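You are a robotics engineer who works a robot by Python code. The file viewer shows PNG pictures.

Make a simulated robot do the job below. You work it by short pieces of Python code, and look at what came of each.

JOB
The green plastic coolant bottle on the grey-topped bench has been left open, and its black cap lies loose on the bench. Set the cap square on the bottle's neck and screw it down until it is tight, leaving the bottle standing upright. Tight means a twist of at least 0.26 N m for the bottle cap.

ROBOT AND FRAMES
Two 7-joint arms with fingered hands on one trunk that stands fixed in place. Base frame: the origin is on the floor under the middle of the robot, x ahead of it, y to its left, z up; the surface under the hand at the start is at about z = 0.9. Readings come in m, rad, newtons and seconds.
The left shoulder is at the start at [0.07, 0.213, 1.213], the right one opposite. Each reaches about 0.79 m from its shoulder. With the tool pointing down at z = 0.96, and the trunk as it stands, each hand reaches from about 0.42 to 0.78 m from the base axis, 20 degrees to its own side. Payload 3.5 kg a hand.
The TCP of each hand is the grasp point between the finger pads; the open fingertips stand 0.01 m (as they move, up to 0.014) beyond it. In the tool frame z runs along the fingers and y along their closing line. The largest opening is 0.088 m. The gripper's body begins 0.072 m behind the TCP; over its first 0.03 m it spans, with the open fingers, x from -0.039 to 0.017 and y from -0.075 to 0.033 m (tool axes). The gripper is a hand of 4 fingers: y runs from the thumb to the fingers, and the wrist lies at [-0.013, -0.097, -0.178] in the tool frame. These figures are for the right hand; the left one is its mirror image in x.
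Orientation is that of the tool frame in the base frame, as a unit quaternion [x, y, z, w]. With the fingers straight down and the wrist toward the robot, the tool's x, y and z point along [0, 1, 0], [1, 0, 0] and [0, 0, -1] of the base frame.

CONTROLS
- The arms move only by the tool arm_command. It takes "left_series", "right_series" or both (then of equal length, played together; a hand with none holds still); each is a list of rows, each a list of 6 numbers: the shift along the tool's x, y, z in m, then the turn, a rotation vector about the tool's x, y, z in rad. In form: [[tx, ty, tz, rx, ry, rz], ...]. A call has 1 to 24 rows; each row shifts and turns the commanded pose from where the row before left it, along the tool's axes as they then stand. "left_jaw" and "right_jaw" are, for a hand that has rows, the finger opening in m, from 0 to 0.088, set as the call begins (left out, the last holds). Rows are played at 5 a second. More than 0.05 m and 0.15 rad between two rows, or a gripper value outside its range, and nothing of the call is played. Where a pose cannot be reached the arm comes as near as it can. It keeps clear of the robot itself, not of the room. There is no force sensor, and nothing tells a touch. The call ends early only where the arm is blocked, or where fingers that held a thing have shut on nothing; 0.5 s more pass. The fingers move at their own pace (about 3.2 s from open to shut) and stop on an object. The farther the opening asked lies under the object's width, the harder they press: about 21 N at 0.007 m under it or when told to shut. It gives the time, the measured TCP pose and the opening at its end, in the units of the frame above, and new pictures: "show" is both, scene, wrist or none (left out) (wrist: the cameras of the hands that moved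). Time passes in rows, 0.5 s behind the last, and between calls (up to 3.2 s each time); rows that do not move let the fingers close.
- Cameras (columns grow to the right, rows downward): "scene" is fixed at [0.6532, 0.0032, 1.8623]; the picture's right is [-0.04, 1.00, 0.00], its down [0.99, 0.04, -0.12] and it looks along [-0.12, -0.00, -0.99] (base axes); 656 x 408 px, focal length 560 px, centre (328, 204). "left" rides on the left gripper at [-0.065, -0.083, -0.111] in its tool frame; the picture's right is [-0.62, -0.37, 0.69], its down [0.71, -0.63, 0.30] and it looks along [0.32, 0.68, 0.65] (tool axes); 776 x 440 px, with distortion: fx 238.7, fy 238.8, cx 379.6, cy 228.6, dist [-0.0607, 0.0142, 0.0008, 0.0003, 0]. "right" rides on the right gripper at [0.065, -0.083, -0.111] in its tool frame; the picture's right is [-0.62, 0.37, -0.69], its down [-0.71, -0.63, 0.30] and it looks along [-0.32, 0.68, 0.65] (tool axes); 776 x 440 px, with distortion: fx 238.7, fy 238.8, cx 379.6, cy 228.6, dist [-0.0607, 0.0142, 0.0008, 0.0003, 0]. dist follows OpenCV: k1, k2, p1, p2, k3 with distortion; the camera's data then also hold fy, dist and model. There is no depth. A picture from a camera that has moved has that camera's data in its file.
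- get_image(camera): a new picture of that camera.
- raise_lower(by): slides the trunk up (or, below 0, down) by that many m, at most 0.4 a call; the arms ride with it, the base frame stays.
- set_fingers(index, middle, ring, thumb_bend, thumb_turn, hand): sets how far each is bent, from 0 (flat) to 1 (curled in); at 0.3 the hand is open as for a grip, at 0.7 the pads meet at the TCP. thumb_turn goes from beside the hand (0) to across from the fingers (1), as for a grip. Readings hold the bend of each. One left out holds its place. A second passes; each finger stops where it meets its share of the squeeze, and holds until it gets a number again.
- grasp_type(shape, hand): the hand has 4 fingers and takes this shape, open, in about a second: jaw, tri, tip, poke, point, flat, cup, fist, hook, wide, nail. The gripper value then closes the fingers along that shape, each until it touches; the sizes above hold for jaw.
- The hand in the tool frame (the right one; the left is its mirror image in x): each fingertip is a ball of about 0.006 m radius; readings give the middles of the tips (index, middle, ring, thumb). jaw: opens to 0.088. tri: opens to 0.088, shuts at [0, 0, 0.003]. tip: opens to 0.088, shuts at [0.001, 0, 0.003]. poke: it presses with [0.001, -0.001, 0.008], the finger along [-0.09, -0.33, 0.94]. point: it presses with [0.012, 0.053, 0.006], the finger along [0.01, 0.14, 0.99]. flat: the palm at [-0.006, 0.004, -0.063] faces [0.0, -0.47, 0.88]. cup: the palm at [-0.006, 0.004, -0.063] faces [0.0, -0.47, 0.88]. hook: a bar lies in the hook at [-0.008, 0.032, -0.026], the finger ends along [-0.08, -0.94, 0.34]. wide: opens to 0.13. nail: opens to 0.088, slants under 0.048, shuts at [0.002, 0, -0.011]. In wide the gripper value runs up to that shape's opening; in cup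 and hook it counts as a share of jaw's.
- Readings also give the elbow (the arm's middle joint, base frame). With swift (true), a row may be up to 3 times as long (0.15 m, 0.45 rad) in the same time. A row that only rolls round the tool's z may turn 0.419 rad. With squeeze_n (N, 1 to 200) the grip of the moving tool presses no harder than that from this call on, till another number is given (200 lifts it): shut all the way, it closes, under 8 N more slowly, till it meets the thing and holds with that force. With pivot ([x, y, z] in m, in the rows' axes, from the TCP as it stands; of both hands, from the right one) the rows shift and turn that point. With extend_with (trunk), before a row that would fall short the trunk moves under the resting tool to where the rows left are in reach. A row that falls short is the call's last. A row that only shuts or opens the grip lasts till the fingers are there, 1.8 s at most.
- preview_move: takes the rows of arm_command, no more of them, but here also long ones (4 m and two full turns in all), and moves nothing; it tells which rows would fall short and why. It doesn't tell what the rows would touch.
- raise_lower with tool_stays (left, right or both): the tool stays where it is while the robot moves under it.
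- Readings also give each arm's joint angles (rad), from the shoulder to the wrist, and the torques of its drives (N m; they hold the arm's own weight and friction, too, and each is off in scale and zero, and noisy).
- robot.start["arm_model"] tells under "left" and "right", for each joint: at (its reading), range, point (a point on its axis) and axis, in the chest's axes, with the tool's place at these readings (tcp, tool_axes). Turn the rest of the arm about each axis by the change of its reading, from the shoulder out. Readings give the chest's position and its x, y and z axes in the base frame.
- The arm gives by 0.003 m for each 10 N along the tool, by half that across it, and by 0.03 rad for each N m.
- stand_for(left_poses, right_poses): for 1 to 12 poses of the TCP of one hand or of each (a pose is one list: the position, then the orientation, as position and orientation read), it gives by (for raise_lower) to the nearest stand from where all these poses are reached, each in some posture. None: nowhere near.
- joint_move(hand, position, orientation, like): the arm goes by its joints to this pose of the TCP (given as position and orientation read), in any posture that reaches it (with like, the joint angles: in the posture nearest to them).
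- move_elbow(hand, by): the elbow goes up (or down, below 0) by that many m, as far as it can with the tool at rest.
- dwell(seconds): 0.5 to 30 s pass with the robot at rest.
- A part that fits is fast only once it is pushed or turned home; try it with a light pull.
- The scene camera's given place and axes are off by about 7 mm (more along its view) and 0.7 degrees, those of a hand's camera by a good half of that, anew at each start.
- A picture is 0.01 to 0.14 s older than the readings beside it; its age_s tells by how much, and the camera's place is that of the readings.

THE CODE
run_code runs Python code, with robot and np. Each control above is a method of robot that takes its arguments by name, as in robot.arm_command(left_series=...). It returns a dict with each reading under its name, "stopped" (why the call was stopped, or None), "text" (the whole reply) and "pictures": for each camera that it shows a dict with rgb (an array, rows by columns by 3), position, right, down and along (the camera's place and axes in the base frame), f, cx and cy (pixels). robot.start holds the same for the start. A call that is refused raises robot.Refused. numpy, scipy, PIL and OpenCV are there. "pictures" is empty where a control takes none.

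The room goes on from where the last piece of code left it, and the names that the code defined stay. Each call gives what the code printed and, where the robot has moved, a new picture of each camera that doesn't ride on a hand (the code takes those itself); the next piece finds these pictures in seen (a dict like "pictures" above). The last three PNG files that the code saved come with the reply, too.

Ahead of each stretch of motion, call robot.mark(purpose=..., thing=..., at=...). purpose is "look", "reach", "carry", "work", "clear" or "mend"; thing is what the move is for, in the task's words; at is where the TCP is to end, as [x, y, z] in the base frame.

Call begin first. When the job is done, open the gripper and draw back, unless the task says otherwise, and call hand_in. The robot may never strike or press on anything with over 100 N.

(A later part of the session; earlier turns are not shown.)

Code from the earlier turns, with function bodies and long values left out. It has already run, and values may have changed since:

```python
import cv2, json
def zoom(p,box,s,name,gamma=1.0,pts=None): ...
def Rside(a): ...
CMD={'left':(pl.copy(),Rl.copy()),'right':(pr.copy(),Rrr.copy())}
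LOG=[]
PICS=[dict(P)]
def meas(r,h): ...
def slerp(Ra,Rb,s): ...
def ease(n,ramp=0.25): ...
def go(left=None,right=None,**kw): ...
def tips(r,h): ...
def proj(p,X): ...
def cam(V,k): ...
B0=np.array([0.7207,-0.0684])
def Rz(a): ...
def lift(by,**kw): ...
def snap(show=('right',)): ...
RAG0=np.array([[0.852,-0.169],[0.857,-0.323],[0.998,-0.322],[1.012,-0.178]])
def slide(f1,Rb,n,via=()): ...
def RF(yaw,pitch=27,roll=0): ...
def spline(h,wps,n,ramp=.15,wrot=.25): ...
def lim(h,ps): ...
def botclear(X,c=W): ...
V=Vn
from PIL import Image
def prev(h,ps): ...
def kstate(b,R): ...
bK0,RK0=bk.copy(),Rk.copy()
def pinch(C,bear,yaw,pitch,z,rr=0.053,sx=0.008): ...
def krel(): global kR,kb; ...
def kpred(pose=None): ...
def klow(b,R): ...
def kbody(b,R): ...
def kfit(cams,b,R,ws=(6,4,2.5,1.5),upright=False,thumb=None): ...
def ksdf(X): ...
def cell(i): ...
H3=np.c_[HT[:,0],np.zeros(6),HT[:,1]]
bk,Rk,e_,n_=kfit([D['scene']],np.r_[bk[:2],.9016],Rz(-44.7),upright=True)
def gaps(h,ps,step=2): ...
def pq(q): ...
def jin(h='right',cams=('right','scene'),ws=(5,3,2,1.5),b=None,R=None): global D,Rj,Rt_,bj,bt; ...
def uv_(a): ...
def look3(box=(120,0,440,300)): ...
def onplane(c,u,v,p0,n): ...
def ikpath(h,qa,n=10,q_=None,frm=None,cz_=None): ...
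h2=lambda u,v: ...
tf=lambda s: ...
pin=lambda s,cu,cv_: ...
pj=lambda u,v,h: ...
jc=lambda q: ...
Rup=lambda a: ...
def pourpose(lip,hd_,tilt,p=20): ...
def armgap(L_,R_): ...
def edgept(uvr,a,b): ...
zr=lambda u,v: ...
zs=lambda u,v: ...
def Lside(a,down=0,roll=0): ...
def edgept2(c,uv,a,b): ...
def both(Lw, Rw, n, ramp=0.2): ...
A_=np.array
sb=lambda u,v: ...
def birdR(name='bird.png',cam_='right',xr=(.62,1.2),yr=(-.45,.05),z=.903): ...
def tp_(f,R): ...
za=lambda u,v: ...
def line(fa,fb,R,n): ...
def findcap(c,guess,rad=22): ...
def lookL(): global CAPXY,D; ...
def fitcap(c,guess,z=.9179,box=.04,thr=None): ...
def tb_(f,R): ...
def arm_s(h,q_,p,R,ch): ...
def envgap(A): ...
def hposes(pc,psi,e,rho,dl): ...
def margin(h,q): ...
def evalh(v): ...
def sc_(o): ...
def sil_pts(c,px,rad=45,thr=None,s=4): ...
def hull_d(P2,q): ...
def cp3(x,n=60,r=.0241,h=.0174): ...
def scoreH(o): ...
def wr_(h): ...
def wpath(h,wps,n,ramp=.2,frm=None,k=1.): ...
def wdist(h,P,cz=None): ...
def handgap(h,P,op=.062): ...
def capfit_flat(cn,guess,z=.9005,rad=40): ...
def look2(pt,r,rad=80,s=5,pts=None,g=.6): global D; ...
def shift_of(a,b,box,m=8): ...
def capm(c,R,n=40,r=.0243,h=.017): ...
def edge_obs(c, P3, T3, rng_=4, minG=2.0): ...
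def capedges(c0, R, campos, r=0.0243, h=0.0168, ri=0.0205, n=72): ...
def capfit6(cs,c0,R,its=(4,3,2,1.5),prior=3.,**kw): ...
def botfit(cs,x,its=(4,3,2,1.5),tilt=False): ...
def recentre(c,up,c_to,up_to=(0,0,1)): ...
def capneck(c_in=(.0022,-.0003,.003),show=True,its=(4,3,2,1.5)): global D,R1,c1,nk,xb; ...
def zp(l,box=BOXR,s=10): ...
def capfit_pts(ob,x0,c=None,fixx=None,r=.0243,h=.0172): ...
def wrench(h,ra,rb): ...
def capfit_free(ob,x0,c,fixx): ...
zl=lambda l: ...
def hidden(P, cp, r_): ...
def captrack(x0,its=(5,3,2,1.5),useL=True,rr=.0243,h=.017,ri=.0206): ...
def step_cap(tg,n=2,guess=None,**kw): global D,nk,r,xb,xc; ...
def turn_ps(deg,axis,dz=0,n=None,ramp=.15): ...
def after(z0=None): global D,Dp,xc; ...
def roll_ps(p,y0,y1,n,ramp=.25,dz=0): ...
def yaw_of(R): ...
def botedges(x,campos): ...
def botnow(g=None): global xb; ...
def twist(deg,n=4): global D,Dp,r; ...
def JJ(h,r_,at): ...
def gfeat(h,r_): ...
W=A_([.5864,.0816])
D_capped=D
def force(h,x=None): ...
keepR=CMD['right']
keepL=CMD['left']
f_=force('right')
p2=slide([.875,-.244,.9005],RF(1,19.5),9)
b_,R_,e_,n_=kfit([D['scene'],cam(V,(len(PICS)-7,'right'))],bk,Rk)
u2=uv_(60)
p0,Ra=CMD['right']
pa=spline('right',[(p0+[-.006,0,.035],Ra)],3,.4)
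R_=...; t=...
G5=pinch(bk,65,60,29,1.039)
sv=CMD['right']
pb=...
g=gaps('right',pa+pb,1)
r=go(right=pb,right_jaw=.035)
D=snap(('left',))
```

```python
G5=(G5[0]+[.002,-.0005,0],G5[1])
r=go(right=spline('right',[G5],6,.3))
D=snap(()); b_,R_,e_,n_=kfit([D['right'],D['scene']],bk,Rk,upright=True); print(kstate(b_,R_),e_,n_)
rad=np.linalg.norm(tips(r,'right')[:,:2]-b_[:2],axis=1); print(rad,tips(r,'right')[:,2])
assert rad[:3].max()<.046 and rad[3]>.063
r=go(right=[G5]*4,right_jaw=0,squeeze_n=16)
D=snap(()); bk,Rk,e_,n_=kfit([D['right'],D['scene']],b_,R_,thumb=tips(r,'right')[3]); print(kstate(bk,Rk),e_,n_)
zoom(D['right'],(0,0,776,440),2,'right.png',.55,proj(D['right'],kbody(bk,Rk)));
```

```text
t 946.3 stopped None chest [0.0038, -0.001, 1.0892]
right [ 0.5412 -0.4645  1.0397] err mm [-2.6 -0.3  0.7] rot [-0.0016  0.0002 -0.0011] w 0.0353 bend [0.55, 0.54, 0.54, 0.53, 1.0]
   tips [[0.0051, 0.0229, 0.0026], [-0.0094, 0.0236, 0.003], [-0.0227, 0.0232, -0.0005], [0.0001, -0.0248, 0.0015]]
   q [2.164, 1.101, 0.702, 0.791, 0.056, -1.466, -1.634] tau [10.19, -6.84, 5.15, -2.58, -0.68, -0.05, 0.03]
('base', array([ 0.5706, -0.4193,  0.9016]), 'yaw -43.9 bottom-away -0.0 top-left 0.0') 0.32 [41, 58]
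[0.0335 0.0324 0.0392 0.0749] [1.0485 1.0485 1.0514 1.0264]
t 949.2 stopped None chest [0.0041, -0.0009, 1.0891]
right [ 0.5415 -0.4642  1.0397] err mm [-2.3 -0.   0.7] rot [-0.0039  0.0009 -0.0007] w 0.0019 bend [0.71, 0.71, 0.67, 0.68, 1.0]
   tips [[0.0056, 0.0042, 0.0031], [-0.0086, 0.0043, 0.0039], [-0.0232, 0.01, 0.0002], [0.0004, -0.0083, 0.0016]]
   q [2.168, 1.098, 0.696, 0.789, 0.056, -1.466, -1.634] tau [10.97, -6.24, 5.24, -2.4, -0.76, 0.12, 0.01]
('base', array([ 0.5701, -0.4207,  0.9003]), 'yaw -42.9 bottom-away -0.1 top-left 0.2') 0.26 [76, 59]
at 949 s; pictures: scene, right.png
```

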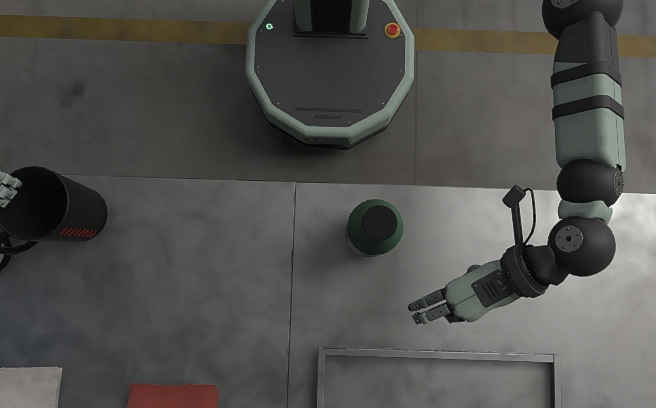

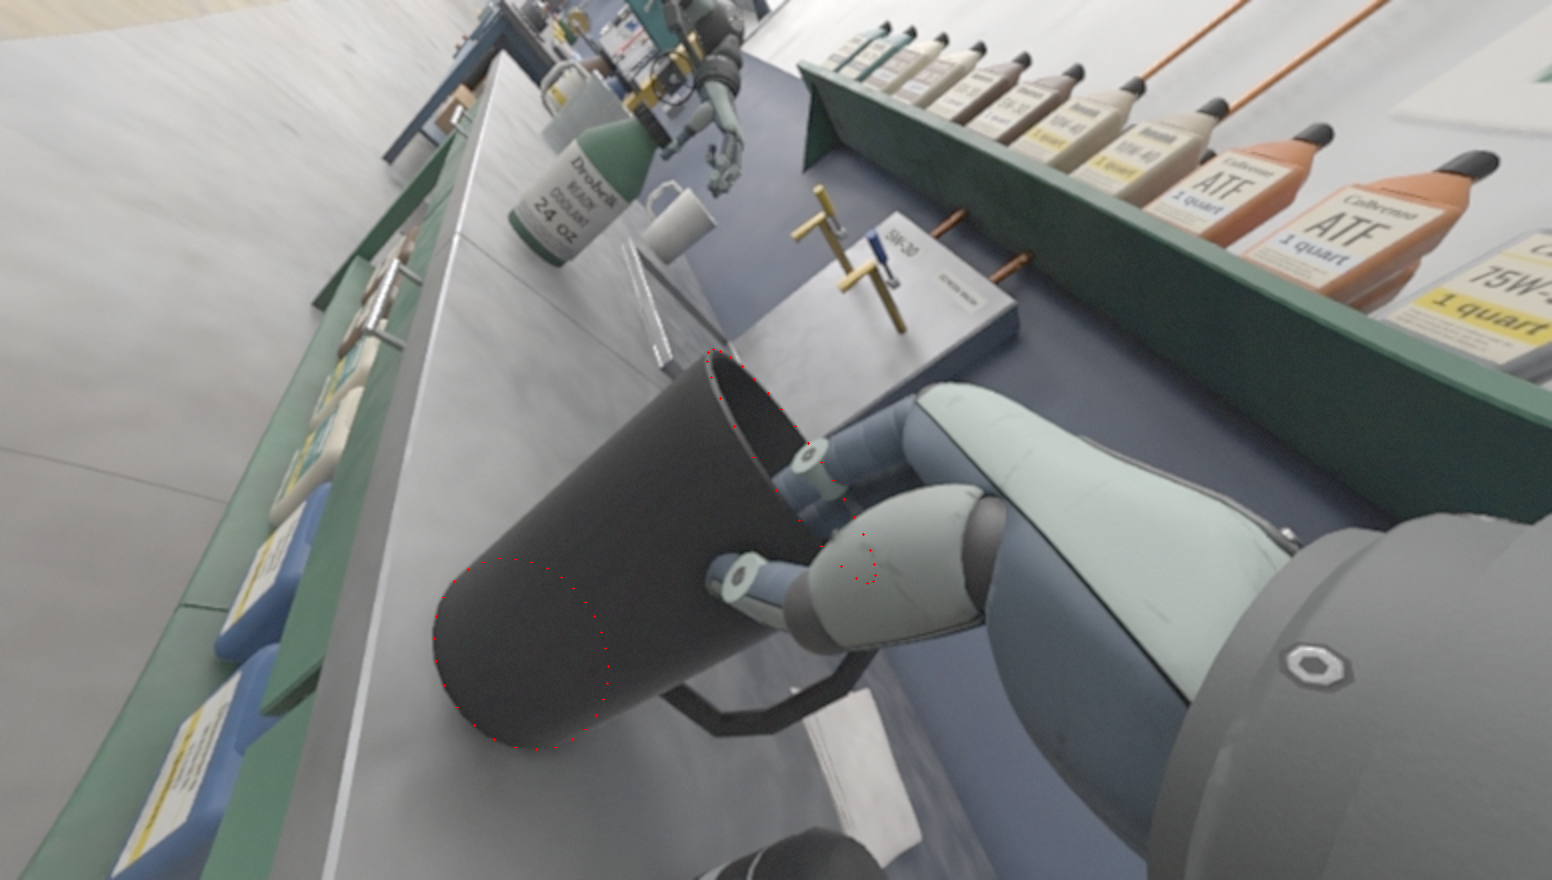

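```python
krel()
r=go(right=spline('right',[(G5[0]+[.003,.006,.011],G5[1])],3,.4))
D=snap(()); bk,Rk,e_,n_=kfit([D['right'],D['scene']],*kpred(),ws=(12,8,6,4,3,2.5),thumb=tips(r,'right')[3]); print(kstate(bk,Rk),e_,n_,klow(bk,Rk))
zoom(D['right'],(0,0,776,440),2,'right.png',.55,proj(D['right'],kbody(bk,Rk)))
krel(); p0,Ra=CMD['right']; pm=meas(r,'right')[0]; c0=bk+Rk[:,2]*.0; ps=[]; gf=[]
for s in ease(22,.2):
    c=np.r_[c0[:2]+(bK0[:2]-c0[:2])*A_([s**1.2,1-(1-s)**2]),c0[2]]; Q_=Rz(-120*s)
    ps.append((c+Q_@(pm-c0)+(p0-pm)*A_([1-s,1-s,1])+[0,0,.002*s],Q_@Ra)); hp=c+H3@(Q_@Rk).T; gf.append(np.linalg.norm(hp[:,:2]-[.636,-.567],axis=1).min()-.046)
print(lim('right',ps),prev('right',ps),np.round(gf,3))
```

```text
t 950.2 stopped None chest [0.0043, -0.0012, 1.0891]
right [ 0.5439 -0.4566  1.0505] err mm [-2.9  1.6  0.5] rot [-0.0058  0.0014 -0.0008] w 0.0016 bend [0.71, 0.71, 0.68, 0.68, 1.0]
   tips [[0.0039, 0.0052, 0.0034], [-0.0086, 0.0043, 0.0039], [-0.0217, 0.0086, -0.0013], [0.0004, -0.0083, 0.0016]]
   q [2.21, 1.087, 0.675, 0.812, 0.066, -1.454, -1.618] tau [11.5, -7.33, 6.3, -2.82, -0.93, 0.0, 0.07]
('base', array([ 0.5709, -0.417 ,  0.9082]), 'yaw -43.6 bottom-away -0.3 top-left 1.4') 0.38 [75, 61] 0.005442466538685853
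(np.float64(0.016), np.float64(0.119)) every row is in reach
 [0.039 0.039 0.039 0.039 0.039 0.041 0.043 0.047 0.051 0.056 0.062 0.069
 0.076 0.084 0.093 0.103 0.113 0.123 0.132 0.138 0.142 0.143]
at 950 s; pictures: scene, right.png
```

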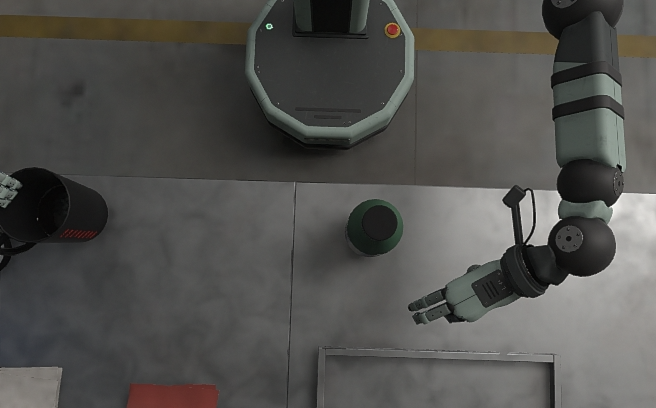

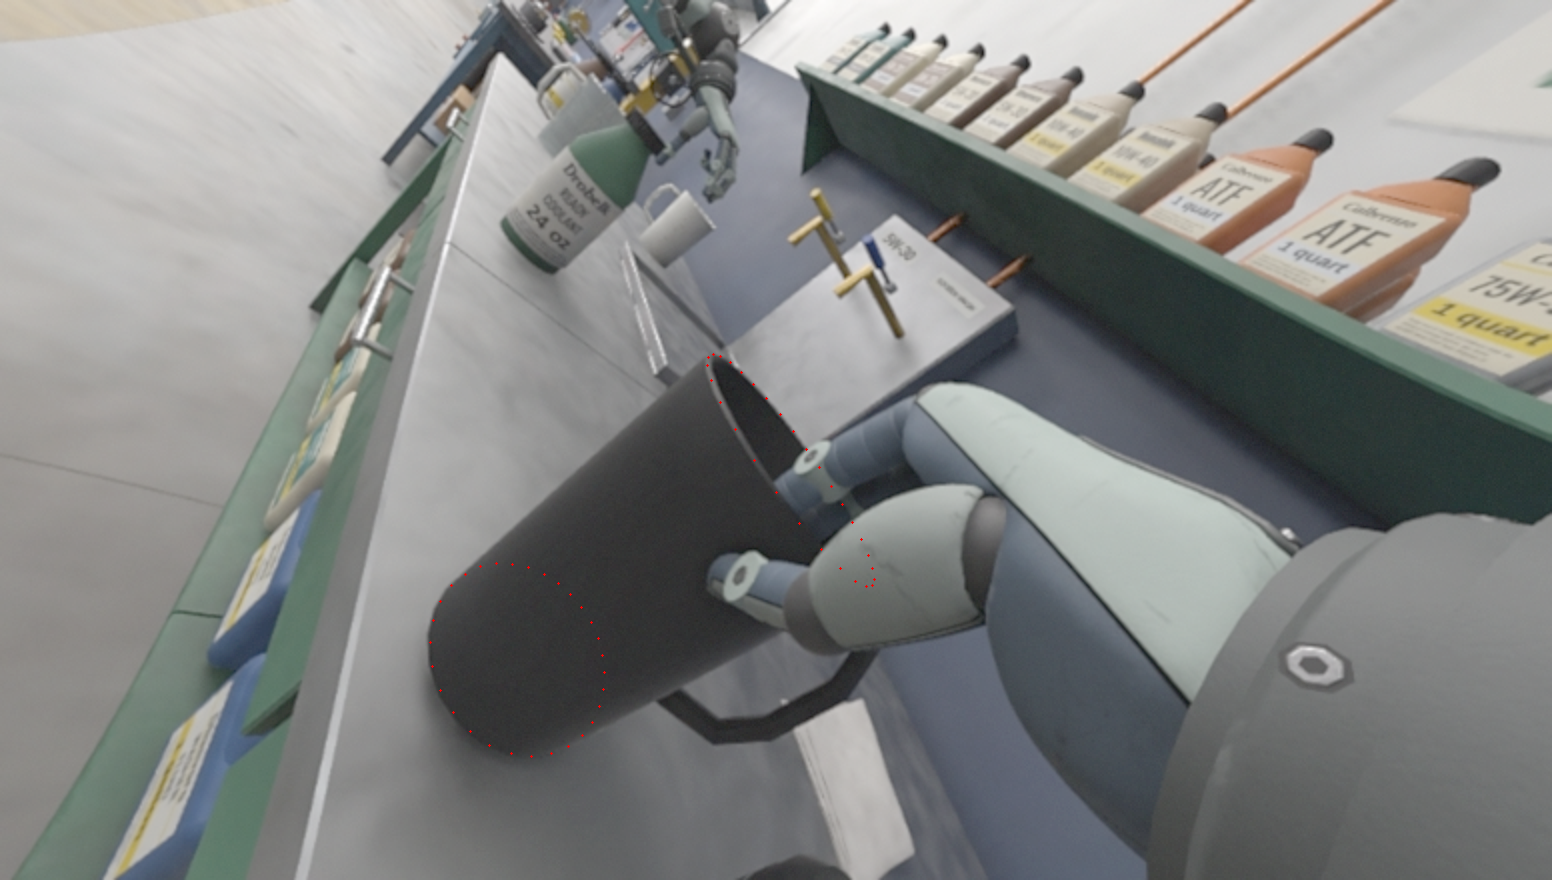

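```python
ps=[(p+[0,0,.004*min(1,3*s)],R) for (p,R),s in zip(ps,ease(22,.2))]
print(gaps('right',ps[10:])[0]); assert prev('right',ps).startswith('every')
robot.mark(purpose='mend',thing='black jug, back to its place',at=[float(x) for x in (ps[-1][0]-[0,0,.012]).round(4)])
r=go(right=ps)
D=snap(()); bk,Rk,e_,n_=kfit([D['right'],D['scene'],D['left']],*kpred(),ws=(12,8,6,4,3,2.5),thumb=tips(r,'right')[3]); print(kstate(bk,Rk),e_,n_,klow(bk,Rk))
zoom(D['right'],(0,0,776,440),2,'right.png',.55,proj(D['right'],np.vstack([kbody(bk,Rk),np.c_[RAG0,[.905]*4]])));
```

```text
bottle 0.137 black 0.014 table 0.180 ikerr -0.000
t 955.1 stopped None chest [0.0061, 0.0004, 1.0901]
right [ 0.7147 -0.3014  1.0566] err mm [-0.6  3.9  0.6] rot [ 0.0066  0.0001 -0.0053] w 0.0021 bend [0.71, 0.71, 0.68, 0.68, 1.0]
   tips [[0.0039, 0.0052, 0.0034], [-0.0086, 0.0043, 0.0039], [-0.0233, 0.0084, 0.0001], [0.0004, -0.0083, 0.0016]]
   q [1.852, -0.239, -0.154, 0.34, 1.154, -0.599, 0.164] tau [19.29, 0.63, -1.75, -6.03, 0.36, 1.58, 0.01]
('base', array([ 0.7348, -0.3423,  0.9164]), 'yaw -162.5 bottom-away -0.0 top-left 1.4') 0.48 [77, 83, 84] 0.01367314511521267
at 955 s; pictures: scene, right.png
```

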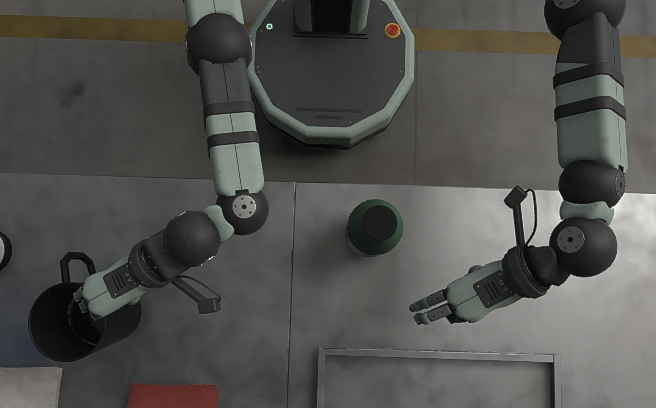

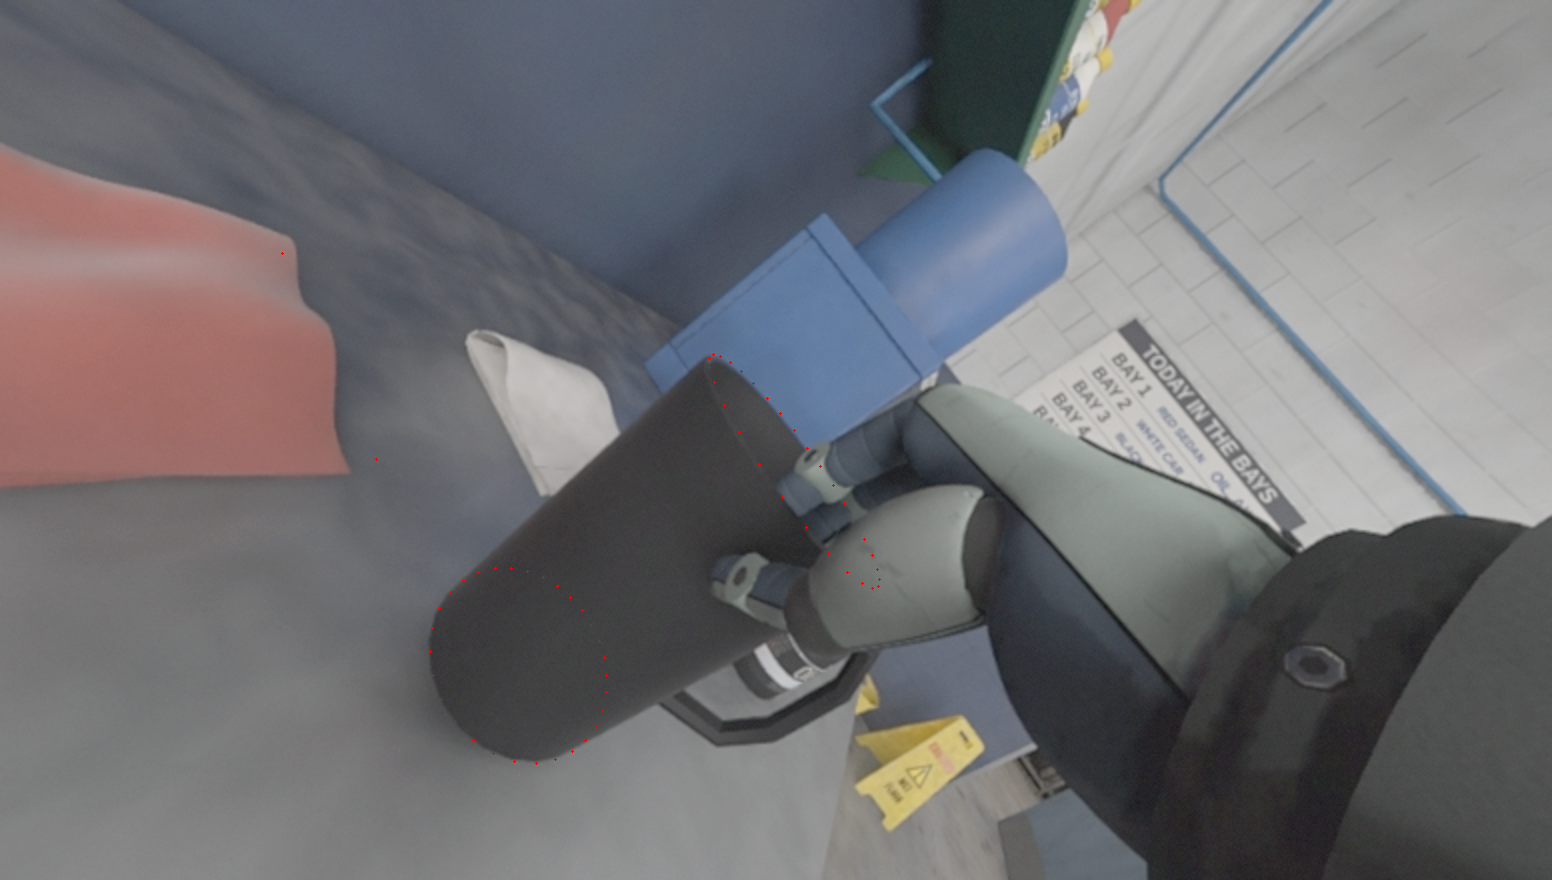

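```python
krel(); p0,Ra=CMD['right']
ps=spline('right',[(p0+[-.001,-.003,-.0175],Ra)],4,.3); assert prev('right',ps).startswith('every')
r=go(right=ps)
D=snap(()); bk,Rk,e_,n_=kfit([D['right'],D['scene'],D['left']],*kpred(),ws=(12,8,6,4,3,2.5),thumb=tips(r,'right')[3]); print(kstate(bk,Rk),e_,n_,klow(bk,Rk),force('right',LOG[-2]),force('right'))
zoom(D['right'],(0,0,776,440),2,'right.png',.55,proj(D['right'],kbody(bk,Rk)));
```

```text
t 957.1 stopped None chest [0.0061, 0.0006, 1.0901]
right [ 0.7131 -0.3055  1.0399] err mm [-1.2  2.8  1.4] rot [-0.0018 -0.0022 -0.0048] w 0.0021 bend [0.71, 0.71, 0.68, 0.67, 1.0]
   tips [[0.0039, 0.0052, 0.0034], [-0.0086, 0.0043, 0.0039], [-0.0233, 0.0084, 0.0001], [0.0004, -0.0083, 0.0016]]
   q [1.84, -0.218, -0.005, 0.347, 1.211, -0.447, 0.115] tau [18.59, 0.97, -2.06, -6.21, 0.25, 1.5, 0.07]
('base', array([ 0.7338, -0.3484,  0.901 ]), 'yaw -163.3 bottom-away -0.0 top-left 0.5') 0.4 [79, 81, 74] -0.001009151344683601 [ 0.06  0.99  3.45 -0.14 -0.02  0.06] [ 0.66  0.16  3.22 -0.09 -0.04  0.  ]
at 957 s; pictures: scene, right.png
```

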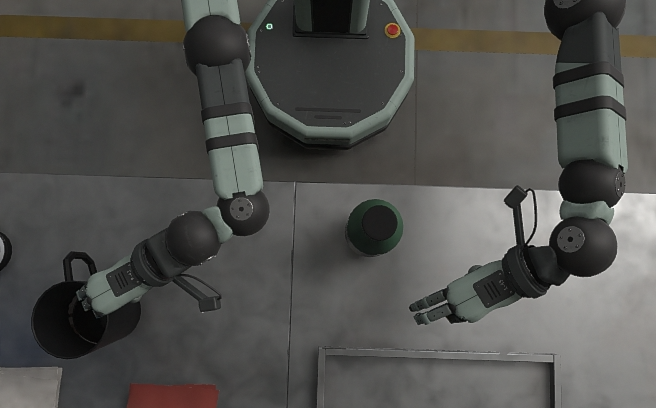

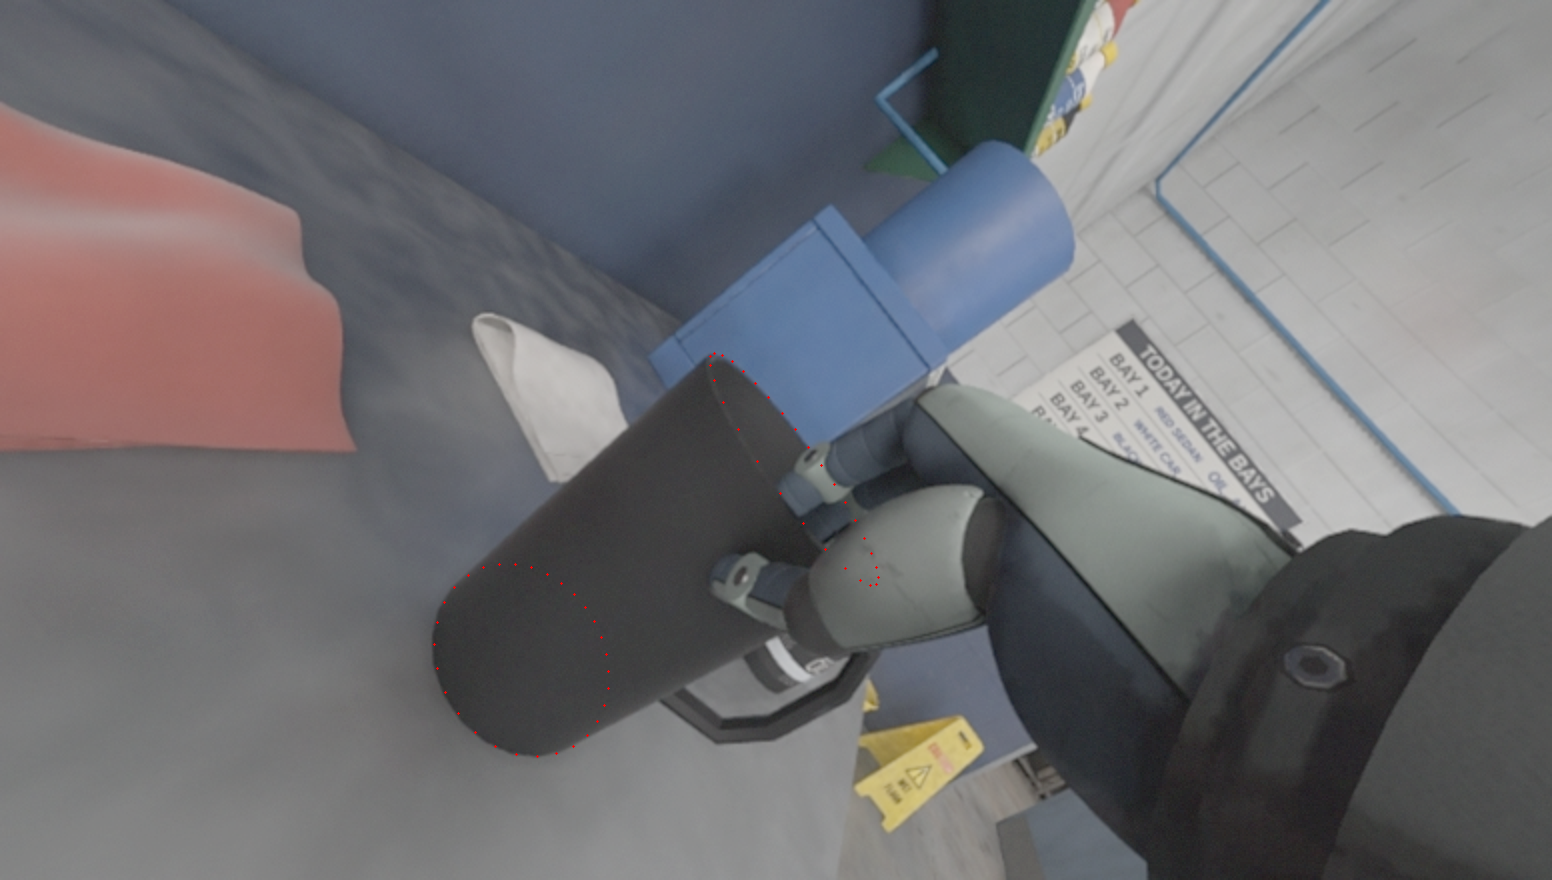

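```python
p0,Ra=CMD['right']; P1=(p0+[0,0,-.002],Ra)
r=go(right=[P1]*4,right_jaw=.034)
ps=spline('right',[(p0+[-.001,.001,.04],Ra),(p0+[-.012,.02,.065],RF(-54,29))],6,.3); assert prev('right',ps).startswith('every')
robot.mark(purpose='clear',thing='black jug',at=[float(x) for x in ps[-1][0].round(4)])
r=go(right=ps)
D=snap(('right',)); bk,Rk,e_,n_=kfit([D['right'],D['scene'],D['left']],np.r_[bk[:2],.9016],Rz(-163),upright=True); print(kstate(bk,Rk),e_,n_)
def unwrap(c,xy):
    a=np.radians(np.arange(120,330,.25)); z=np.arange(1.03,.90,-.0002); A,Z=np.meshgrid(a,z); P=np.c_[(xy[0]+.0425*np.cos(A)).ravel(),(xy[1]+.0425*np.sin(A)).ravel(),Z.ravel()]
    uv=proj(c,P); uv[((c['position']-P)[:,:2]*np.c_[np.cos(A).ravel(),np.sin(A).ravel()]).sum(1)<0]=-10; uv=(uv-.5).reshape(*A.shape,2).astype(np.float32)
    return cv2.remap(c['rgb'],uv[...,0],uv[...,1],cv2.INTER_CUBIC)[:400]
Image.fromarray(np.vstack([unwrap(cam(V,(1,'right')),B0),unwrap(D_capped['right'],W),unwrap(cam(V,(len(PICS)-7,'right')),W)])).save('z.png')
```

```text
t 958.5 stopped None chest [0.0058, 0.0009, 1.0901]
right [ 0.7138 -0.3042  1.0374] err mm [-0.5  4.1  0.9] rot [-0.0042 -0.0008 -0.0054] w 0.0316 bend [0.55, 0.55, 0.53, 0.55, 1.0]
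   tips [[0.0052, 0.0224, 0.0037], [-0.0084, 0.0223, 0.0031], [-0.0226, 0.0262, -0.0002], [-0.0006, -0.0227, 0.0022]]
   q [1.836, -0.22, -0.009, 0.347, 1.211, -0.447, 0.119] tau [16.72, 1.02, -0.82, -5.09, 0.26, 0.76, 0.05]
t 961.1 stopped None chest [0.0056, 0.0007, 1.0901]
right [ 0.6996 -0.2886  1.1042] err mm [-2.7 -0.3  0.7] rot [-0.0057 -0.0002 -0.0052] w 0.0335 bend [0.54, 0.55, 0.54, 0.54, 1.0]
   tips [[0.0052, 0.0224, 0.0037], [-0.0088, 0.0229, 0.0027], [-0.0232, 0.0243, -0.0006], [-0.0003, -0.0231, 0.0017]]
   q [2.138, -0.119, 0.396, 0.672, 1.276, -0.127, -0.002] tau [15.93, 1.94, 0.49, -5.36, 0.02, 0.73, 0.01]
('base', array([ 0.7339, -0.3481,  0.9016]), 'yaw -162.7 bottom-away -0.0 top-left 0.0') 0.28 [86, 72, 85]
at 961 s; pictures: scene, right.png, z.png
```

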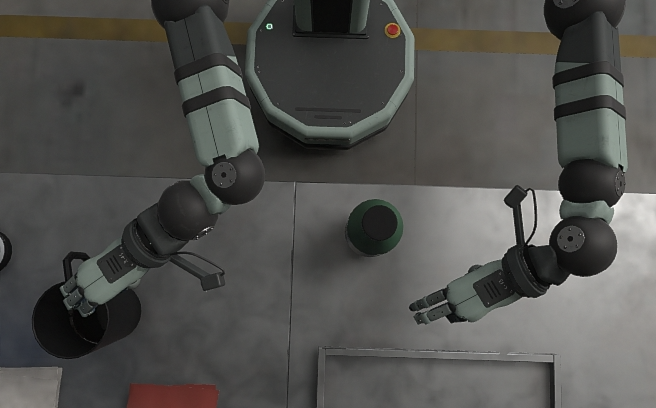

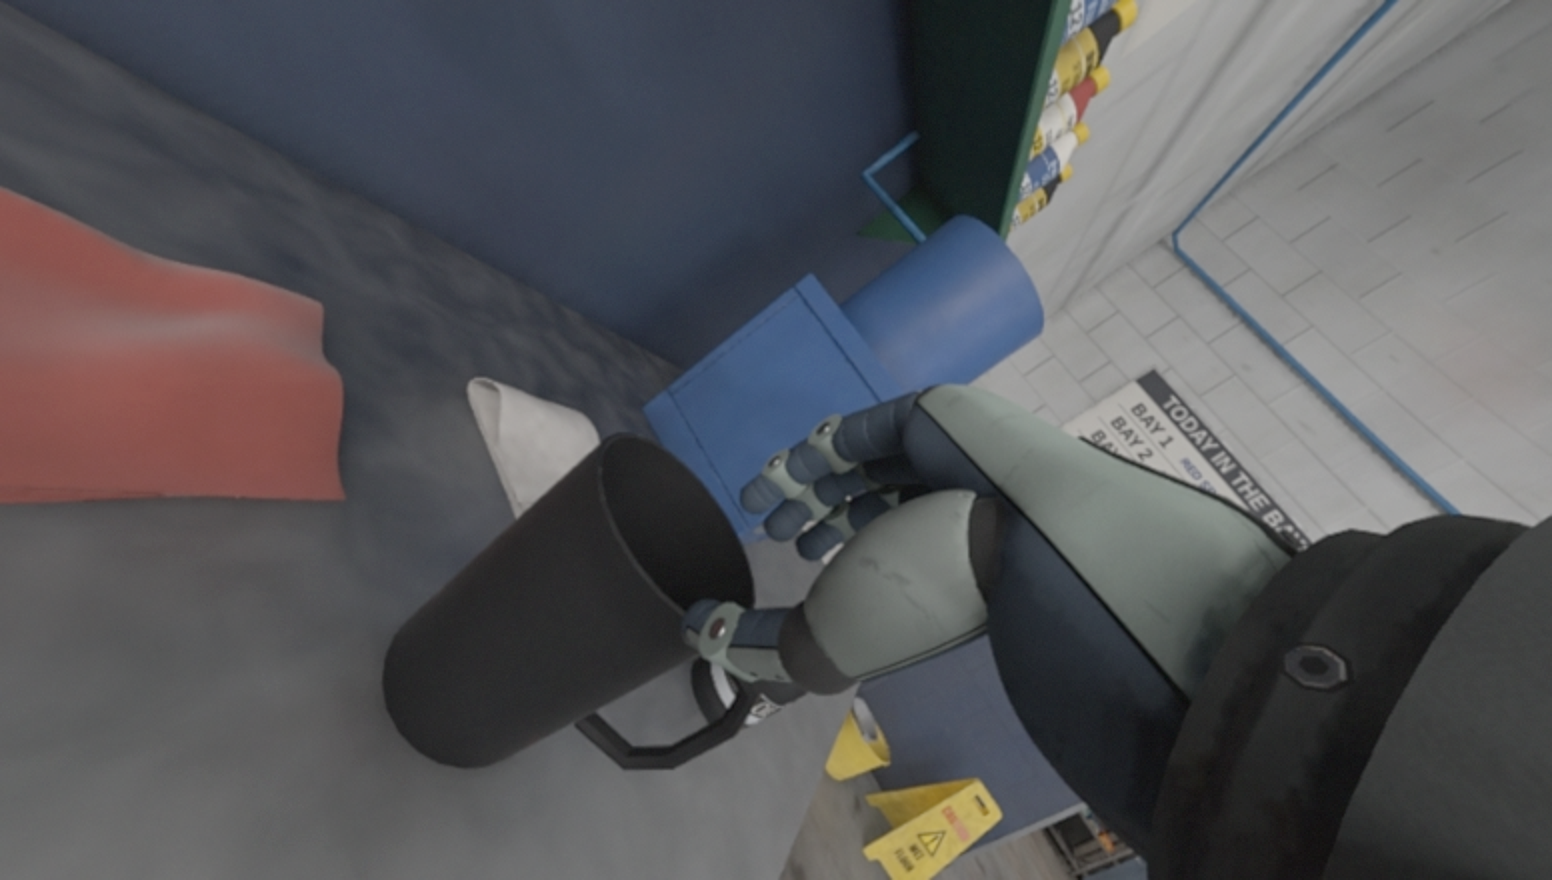

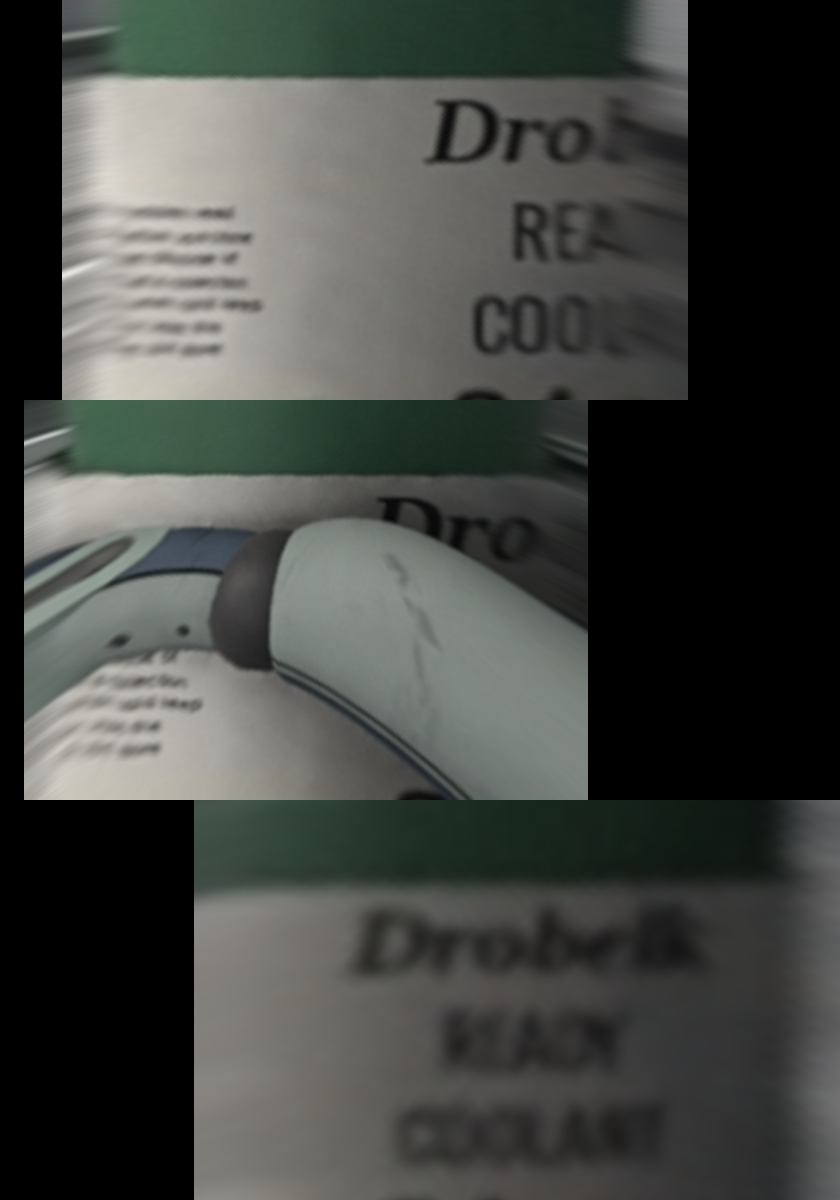

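```python
Rg1=Rside(48); Rg2=Rside(61); p0,Ra=CMD['right']
PRE=(np.r_[W-.075*uv_(48)[:2],.999],Rg1); GR=(np.r_[W+.006*uv_(48)[:2],.999],Rg1)
pa=spline('right',[(A_([.645,-.225,1.11]),slerp(Ra,Rg1,.25)),(A_([.545,-.08,1.04]),slerp(Ra,Rg1,.75)),PRE],20,.16)
HOME=(np.r_[B0+.006*uv_(61)[:2],.999],Rg2)
print(lim('right',pa),prev('right',pa+[GR,(GR[0]+[0,0,.012],Rg1),(HOME[0]+[0,0,.012],Rg2),HOME]),gaps('right',pa,1))
for p_,R_ in pa:
    t=p_+np.array([[.005,.068,-.01],[-.023,.068,-.01],[0,-.068,-.01],[0,-.045,.002]])@R_.T; print(p_.round(3),round(ksdf((t-bk)@Rk).min(),3),round(botclear(t,W),3))
```

```text
(np.float64(0.026), np.float64(0.106)) right hand would fall short: row 17, 18, 19, 20, 21, 23 (row 17: the arm would meet the robot's body; short by 0.009 m and 0.035 rad; another posture of the arm reaches the last pose; with extend_with the robot looks for a place from which the rows are in reach)
 ('bottle 0.056 black 0.071 table 0.057 ikerr -0.066', array([ 2.23, -0.4 ,  0.65,  2.06,  1.47,  1.09,  2.73]))
[ 0.7   -0.286  1.104] 0.058 0.286
[ 0.693 -0.279  1.106] 0.068 0.279
[ 0.682 -0.267  1.108] 0.083 0.266
[ 0.668 -0.252  1.11 ] 0.081 0.249
[ 0.655 -0.237  1.11 ] 0.08 0.233
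[ 0.641 -0.22   1.11 ] 0.084 0.217
[ 0.627 -0.204  1.107] 0.09 0.201
[ 0.612 -0.188  1.101] 0.1 0.185
[ 0.597 -0.171  1.093] 0.112 0.17
[ 0.583 -0.154  1.083] 0.128 0.156
[ 0.569 -0.137  1.071] 0.146 0.142
[ 0.558 -0.118  1.06 ] 0.166 0.13
[ 0.55  -0.099  1.049] 0.186 0.117
[ 0.545 -0.079  1.04 ] 0.205 0.101
[ 0.542 -0.058  1.031] 0.225 0.086
[ 0.539 -0.035  1.022] 0.247 0.07
[ 0.537 -0.01   1.012] 0.27 0.057
[0.536 0.01  1.005] 0.289 0.048
[0.536 0.022 1.   ] 0.3 0.044
[0.536 0.026 0.999] 0.304 0.043
at 961 s; pictures: scene
```

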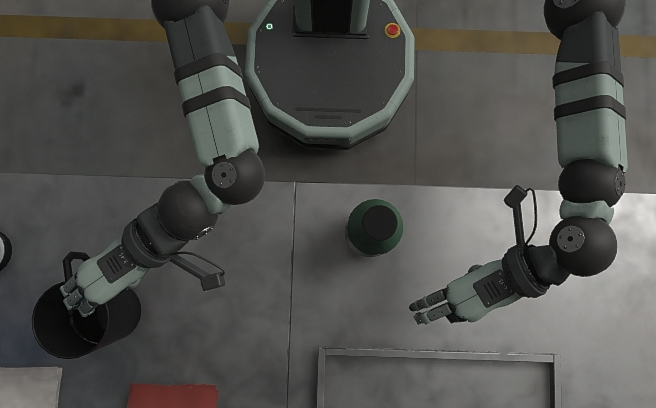

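```python
ok=[]
for ag in (50,55):
  Rg1=Rside(ag); PRE=(np.r_[W-.075*uv_(ag)[:2],.999],Rg1); GR=(np.r_[W+.006*uv_(ag)[:2],.999],Rg1)
  for ym,fr in ((20,.4),(45,.4),(60,.5)):
    pa=spline('right',[(A_([.665,-.225,1.11]),RF(-15,29)),(A_([.60,-.09,1.045]),slerp(RF(ym,29),Rg1,fr)),PRE],20,.16)
    t=prev('right',pa+[GR,(GR[0]+[0,0,.012],Rg1),(HOME[0]+[0,0,.012],Rg2),HOME]); print(ag,ym,lim('right',pa),t[:130],gaps('right',pa,1))
    if t.startswith('every'): ok.append((ag,ym,fr))
print(ok)
```

```text
50 20 (np.float64(0.036), np.float64(0.174)) every row is in reach
 ('bottle 0.056 black 0.071 table 0.057 ikerr -0.000', array([ 1.1 ,  0.36,  1.42,  2.05, -1.47,  1.03, -1.42]))
50 45 (np.float64(0.031), np.float64(0.204)) every row is in reach
 ('bottle 0.056 black 0.071 table 0.057 ikerr -0.000', array([ 1.1 ,  0.36,  1.42,  2.05, -1.47,  1.03, -1.42]))
50 60 (np.float64(0.026), np.float64(0.206)) every row is in reach
 ('bottle 0.056 black 0.071 table 0.057 ikerr -0.000', array([ 1.1 ,  0.36,  1.42,  2.05, -1.47,  1.03, -1.42]))
55 20 (np.float64(0.035), np.float64(0.173)) every row is in reach
 ('bottle 0.056 black 0.071 table 0.056 ikerr -0.000', array([ 1.67,  0.34,  0.77,  2.05, -1.38,  1.19, -0.68]))
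55 45 (np.float64(0.03), np.float64(0.201)) every row is in reach
 ('bottle 0.056 black 0.071 table 0.056 ikerr -0.000', array([ 1.54,  0.41,  0.94,  2.06, -1.31,  1.13, -0.79]))
55 60 (np.float64(0.025), np.float64(0.206)) every row is in reach
 ('bottle 0.056 black 0.071 table 0.056 ikerr -0.000', array([ 1.52,  0.42,  0.97,  2.06, -1.3 ,  1.12, -0.81]))
[(50, 20, 0.4), (50, 45, 0.4), (50, 60, 0.5), (55, 20, 0.4), (55, 45, 0.4), (55, 60, 0.5)]
at 961 s; pictures: scene
```

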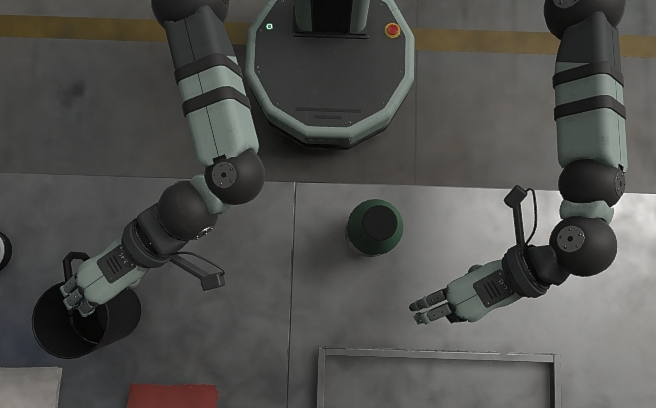

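```python
ag=52; Rg1=Rside(ag); Rg2=Rside(64); PRE=(np.r_[W-.075*uv_(ag)[:2],.999],Rg1)
pa=spline('right',[(A_([.665,-.225,1.11]),RF(-15,29)),(A_([.60,-.09,1.045]),slerp(RF(20,29),Rg1,.4)),PRE],24,.15)
mg=[]
for p_,R_ in pa:
    t=p_+np.array([[.005,.068,-.01],[-.023,.068,-.01],[0,-.068,-.01],[0,-.045,.002],[0,-.022,.003]])@R_.T; mg.append((ksdf((t-bk)@Rk).min(),botclear(t,W)))
print(lim('right',pa),np.min(mg,0)); assert prev('right',pa).startswith('every') and lim('right',pa)[1]<.15 and np.min(mg)>.025
robot.mark(purpose='reach',thing='green coolant bottle',at=[float(x) for x in np.r_[W+.006*uv_(ag)[:2],.996].round(4)])
r=go(right=pa,right_jaw=.125)
D=snap(('right','left')); mid=botnow([W[0],W[1],.9015,0,0])
```

```text
(np.float64(0.029), np.float64(0.142)) [0.0438 0.0328]
t 966.9 stopped None chest [0.0043, 0.0018, 1.0889]
right [0.539  0.0223 0.9968] err mm [-1.2 -0.2 -2.2] rot [-0.0064 -0.0031 -0.0018] w 0.1248 bend [0.16, 0.17, 0.14, 0.0, 1.0]
   tips [[0.0047, 0.0686, -0.0103], [-0.0092, 0.0679, -0.0086], [-0.0234, 0.0688, -0.0119], [-0.0001, -0.0683, -0.0102]]
   q [1.3, 0.386, 1.185, 2.044, -1.468, 1.084, -1.189] tau [12.14, 1.16, 5.69, 1.33, -0.23, -0.55, -0.01]
bottle [0.5872 0.0832 0.9981] tilt [-0.0026  0.0038] 0.2 in right [0.0015 0.0003 0.0777] neck in left [-0.1266  0.0247  0.0013]
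at 967 s; pictures: scene, right.png, left.png
```

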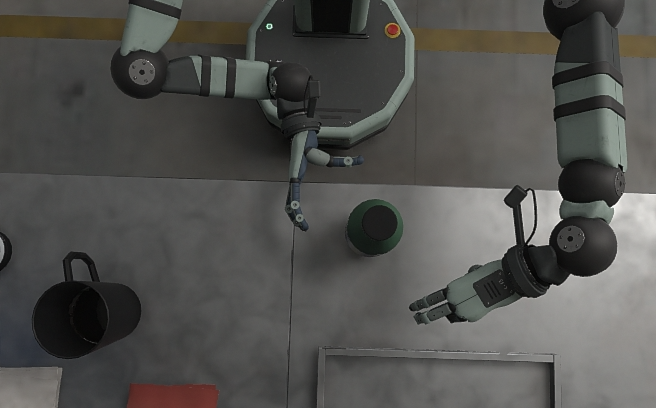

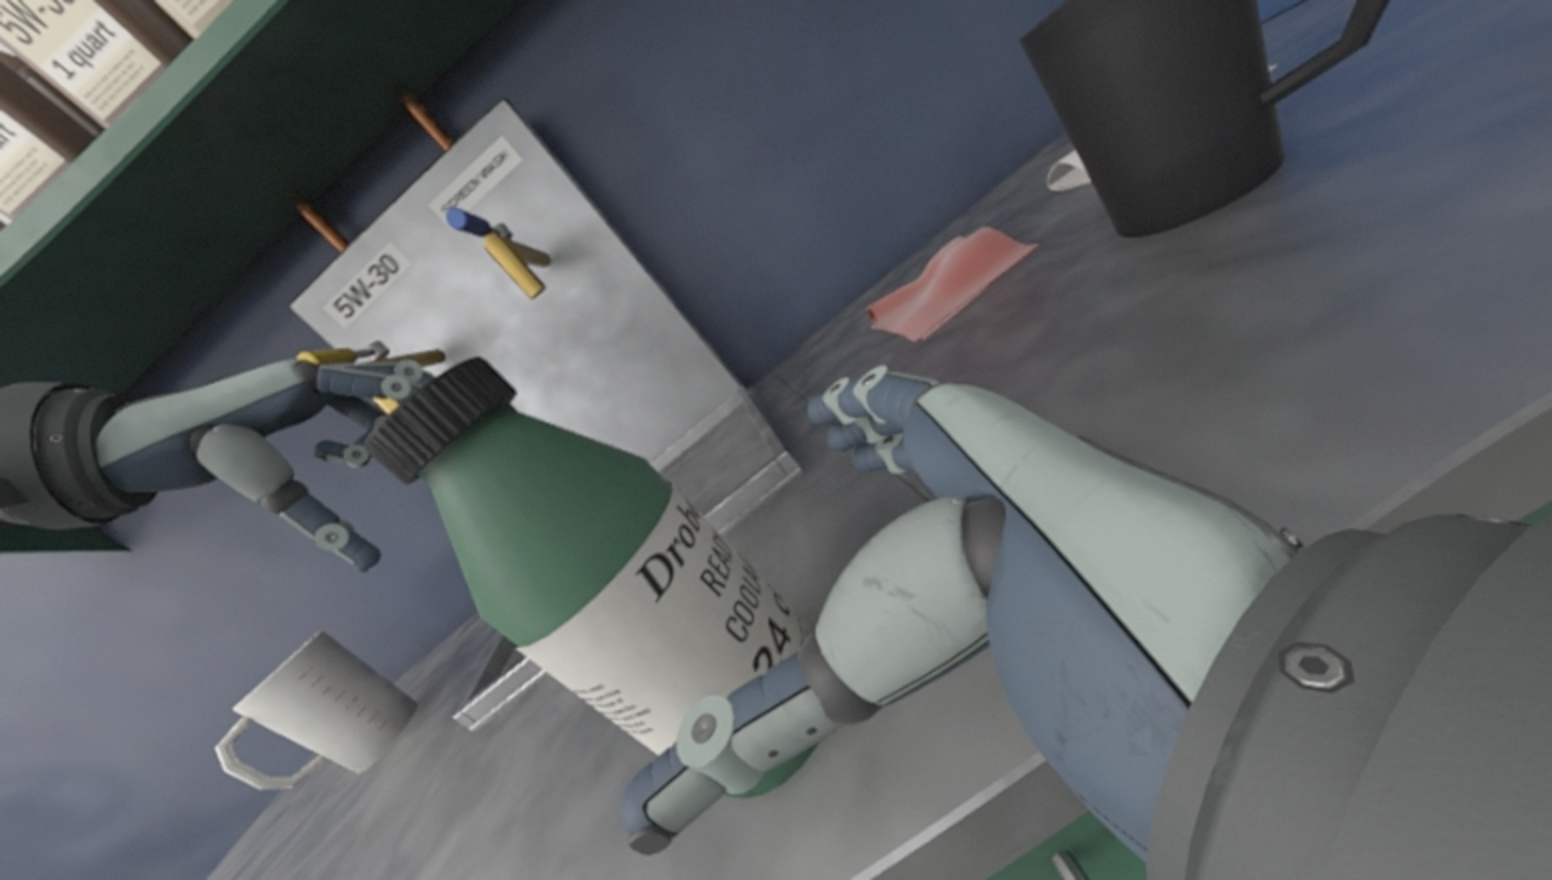

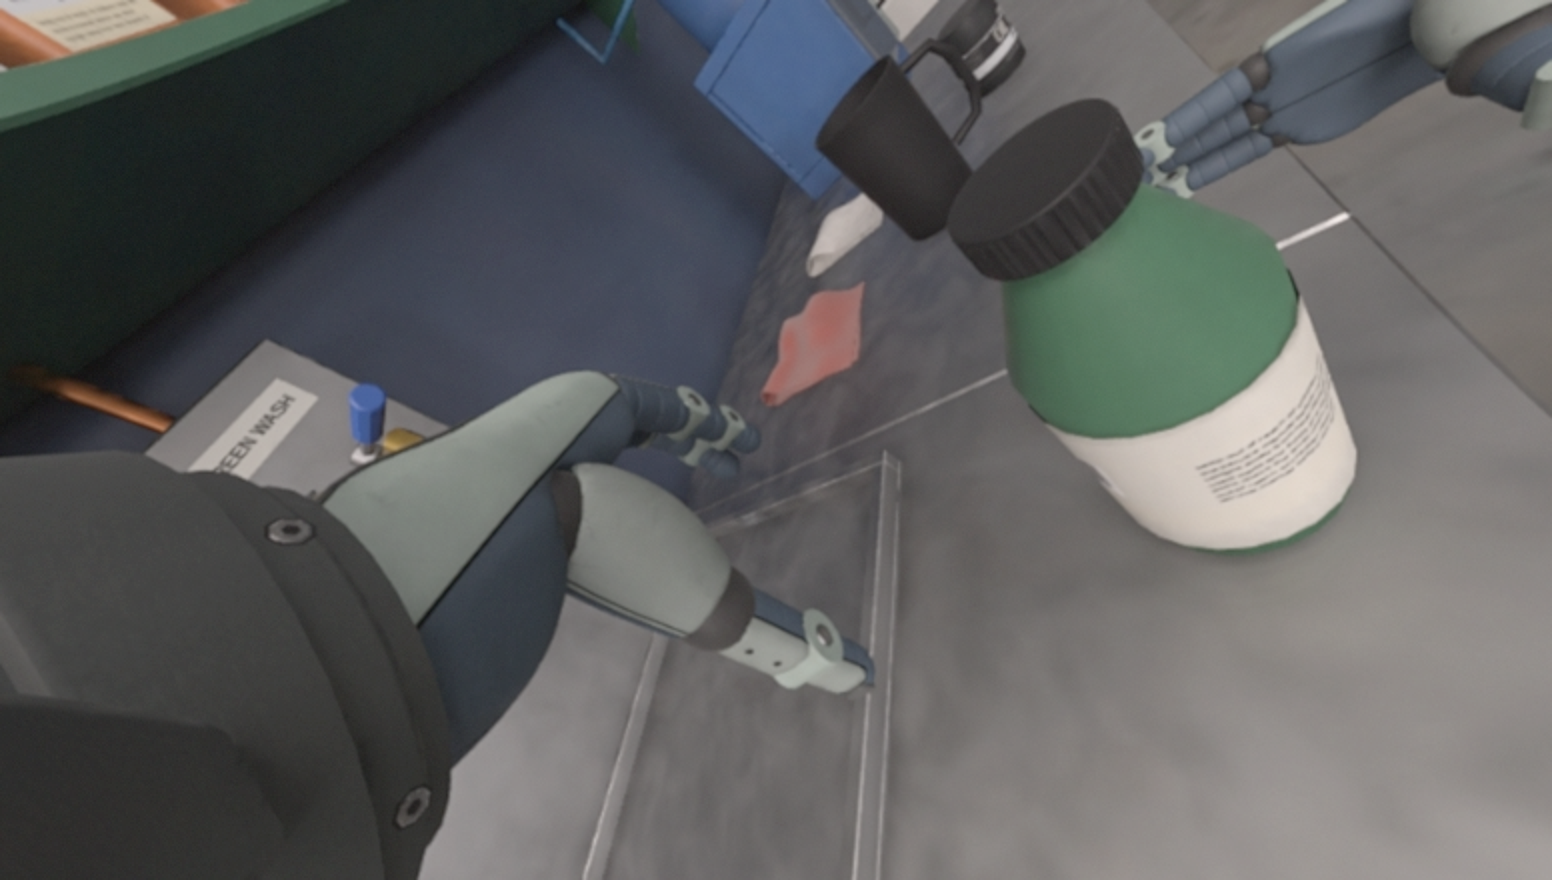

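```python
GR=(CMD['right'][0]+Rg1@A_([0,.002,.0825]),Rg1)
r=go(right=spline('right',[GR],7,.3))
r=go(right=[GR]*7,right_jaw=0,squeeze_n=16)
D=snap(('right',)); mid=botnow(); print(force('right'))
```

```text
t 968.8 stopped None chest [0.0044, 0.0019, 1.0889]
right [0.5902 0.0881 0.9964] err mm [-2.4  1.8 -2.6] rot [-0.0064 -0.0031 -0.0043] w 0.1248 bend [0.16, 0.17, 0.14, 0.0, 1.0]
   tips [[0.0047, 0.0686, -0.0103], [-0.0092, 0.0679, -0.0086], [-0.0234, 0.0688, -0.0119], [-0.0001, -0.0683, -0.0102]]
   q [1.272, 0.251, 1.365, 1.733, -0.955, 1.086, -0.791] tau [12.65, -0.37, 6.6, 0.88, -0.62, -0.51, 0.01]
t 972.5 stopped None chest [0.0042, 0.0018, 1.0889]
right [0.5907 0.0863 0.9975] err mm [-1.9  0.  -1.5] rot [-0.0051 -0.0056 -0.0043] w 0.08 bend [0.32, 0.36, 0.36, 0.35, 0.98]
   tips [[0.0043, 0.0496, 0.0023], [-0.0094, 0.0425, 0.0037], [-0.0223, 0.0445, 0.0007], [0.0, -0.0477, 0.0018]]
   q [1.274, 0.253, 1.363, 1.735, -0.962, 1.086, -0.792] tau [13.36, 0.0, 6.69, 0.96, -0.63, -0.44, -0.02]
bottle [0.588  0.0836 0.9977] tilt [0.0002 0.0045] 0.21 in right [ 0.0002 -0.0005 -0.0038] neck in left [-0.1257  0.0249  0.002 ]
[ 1.57  0.84  0.06 -0.04  0.04  0.  ]
at 973 s; pictures: scene, right.png
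```

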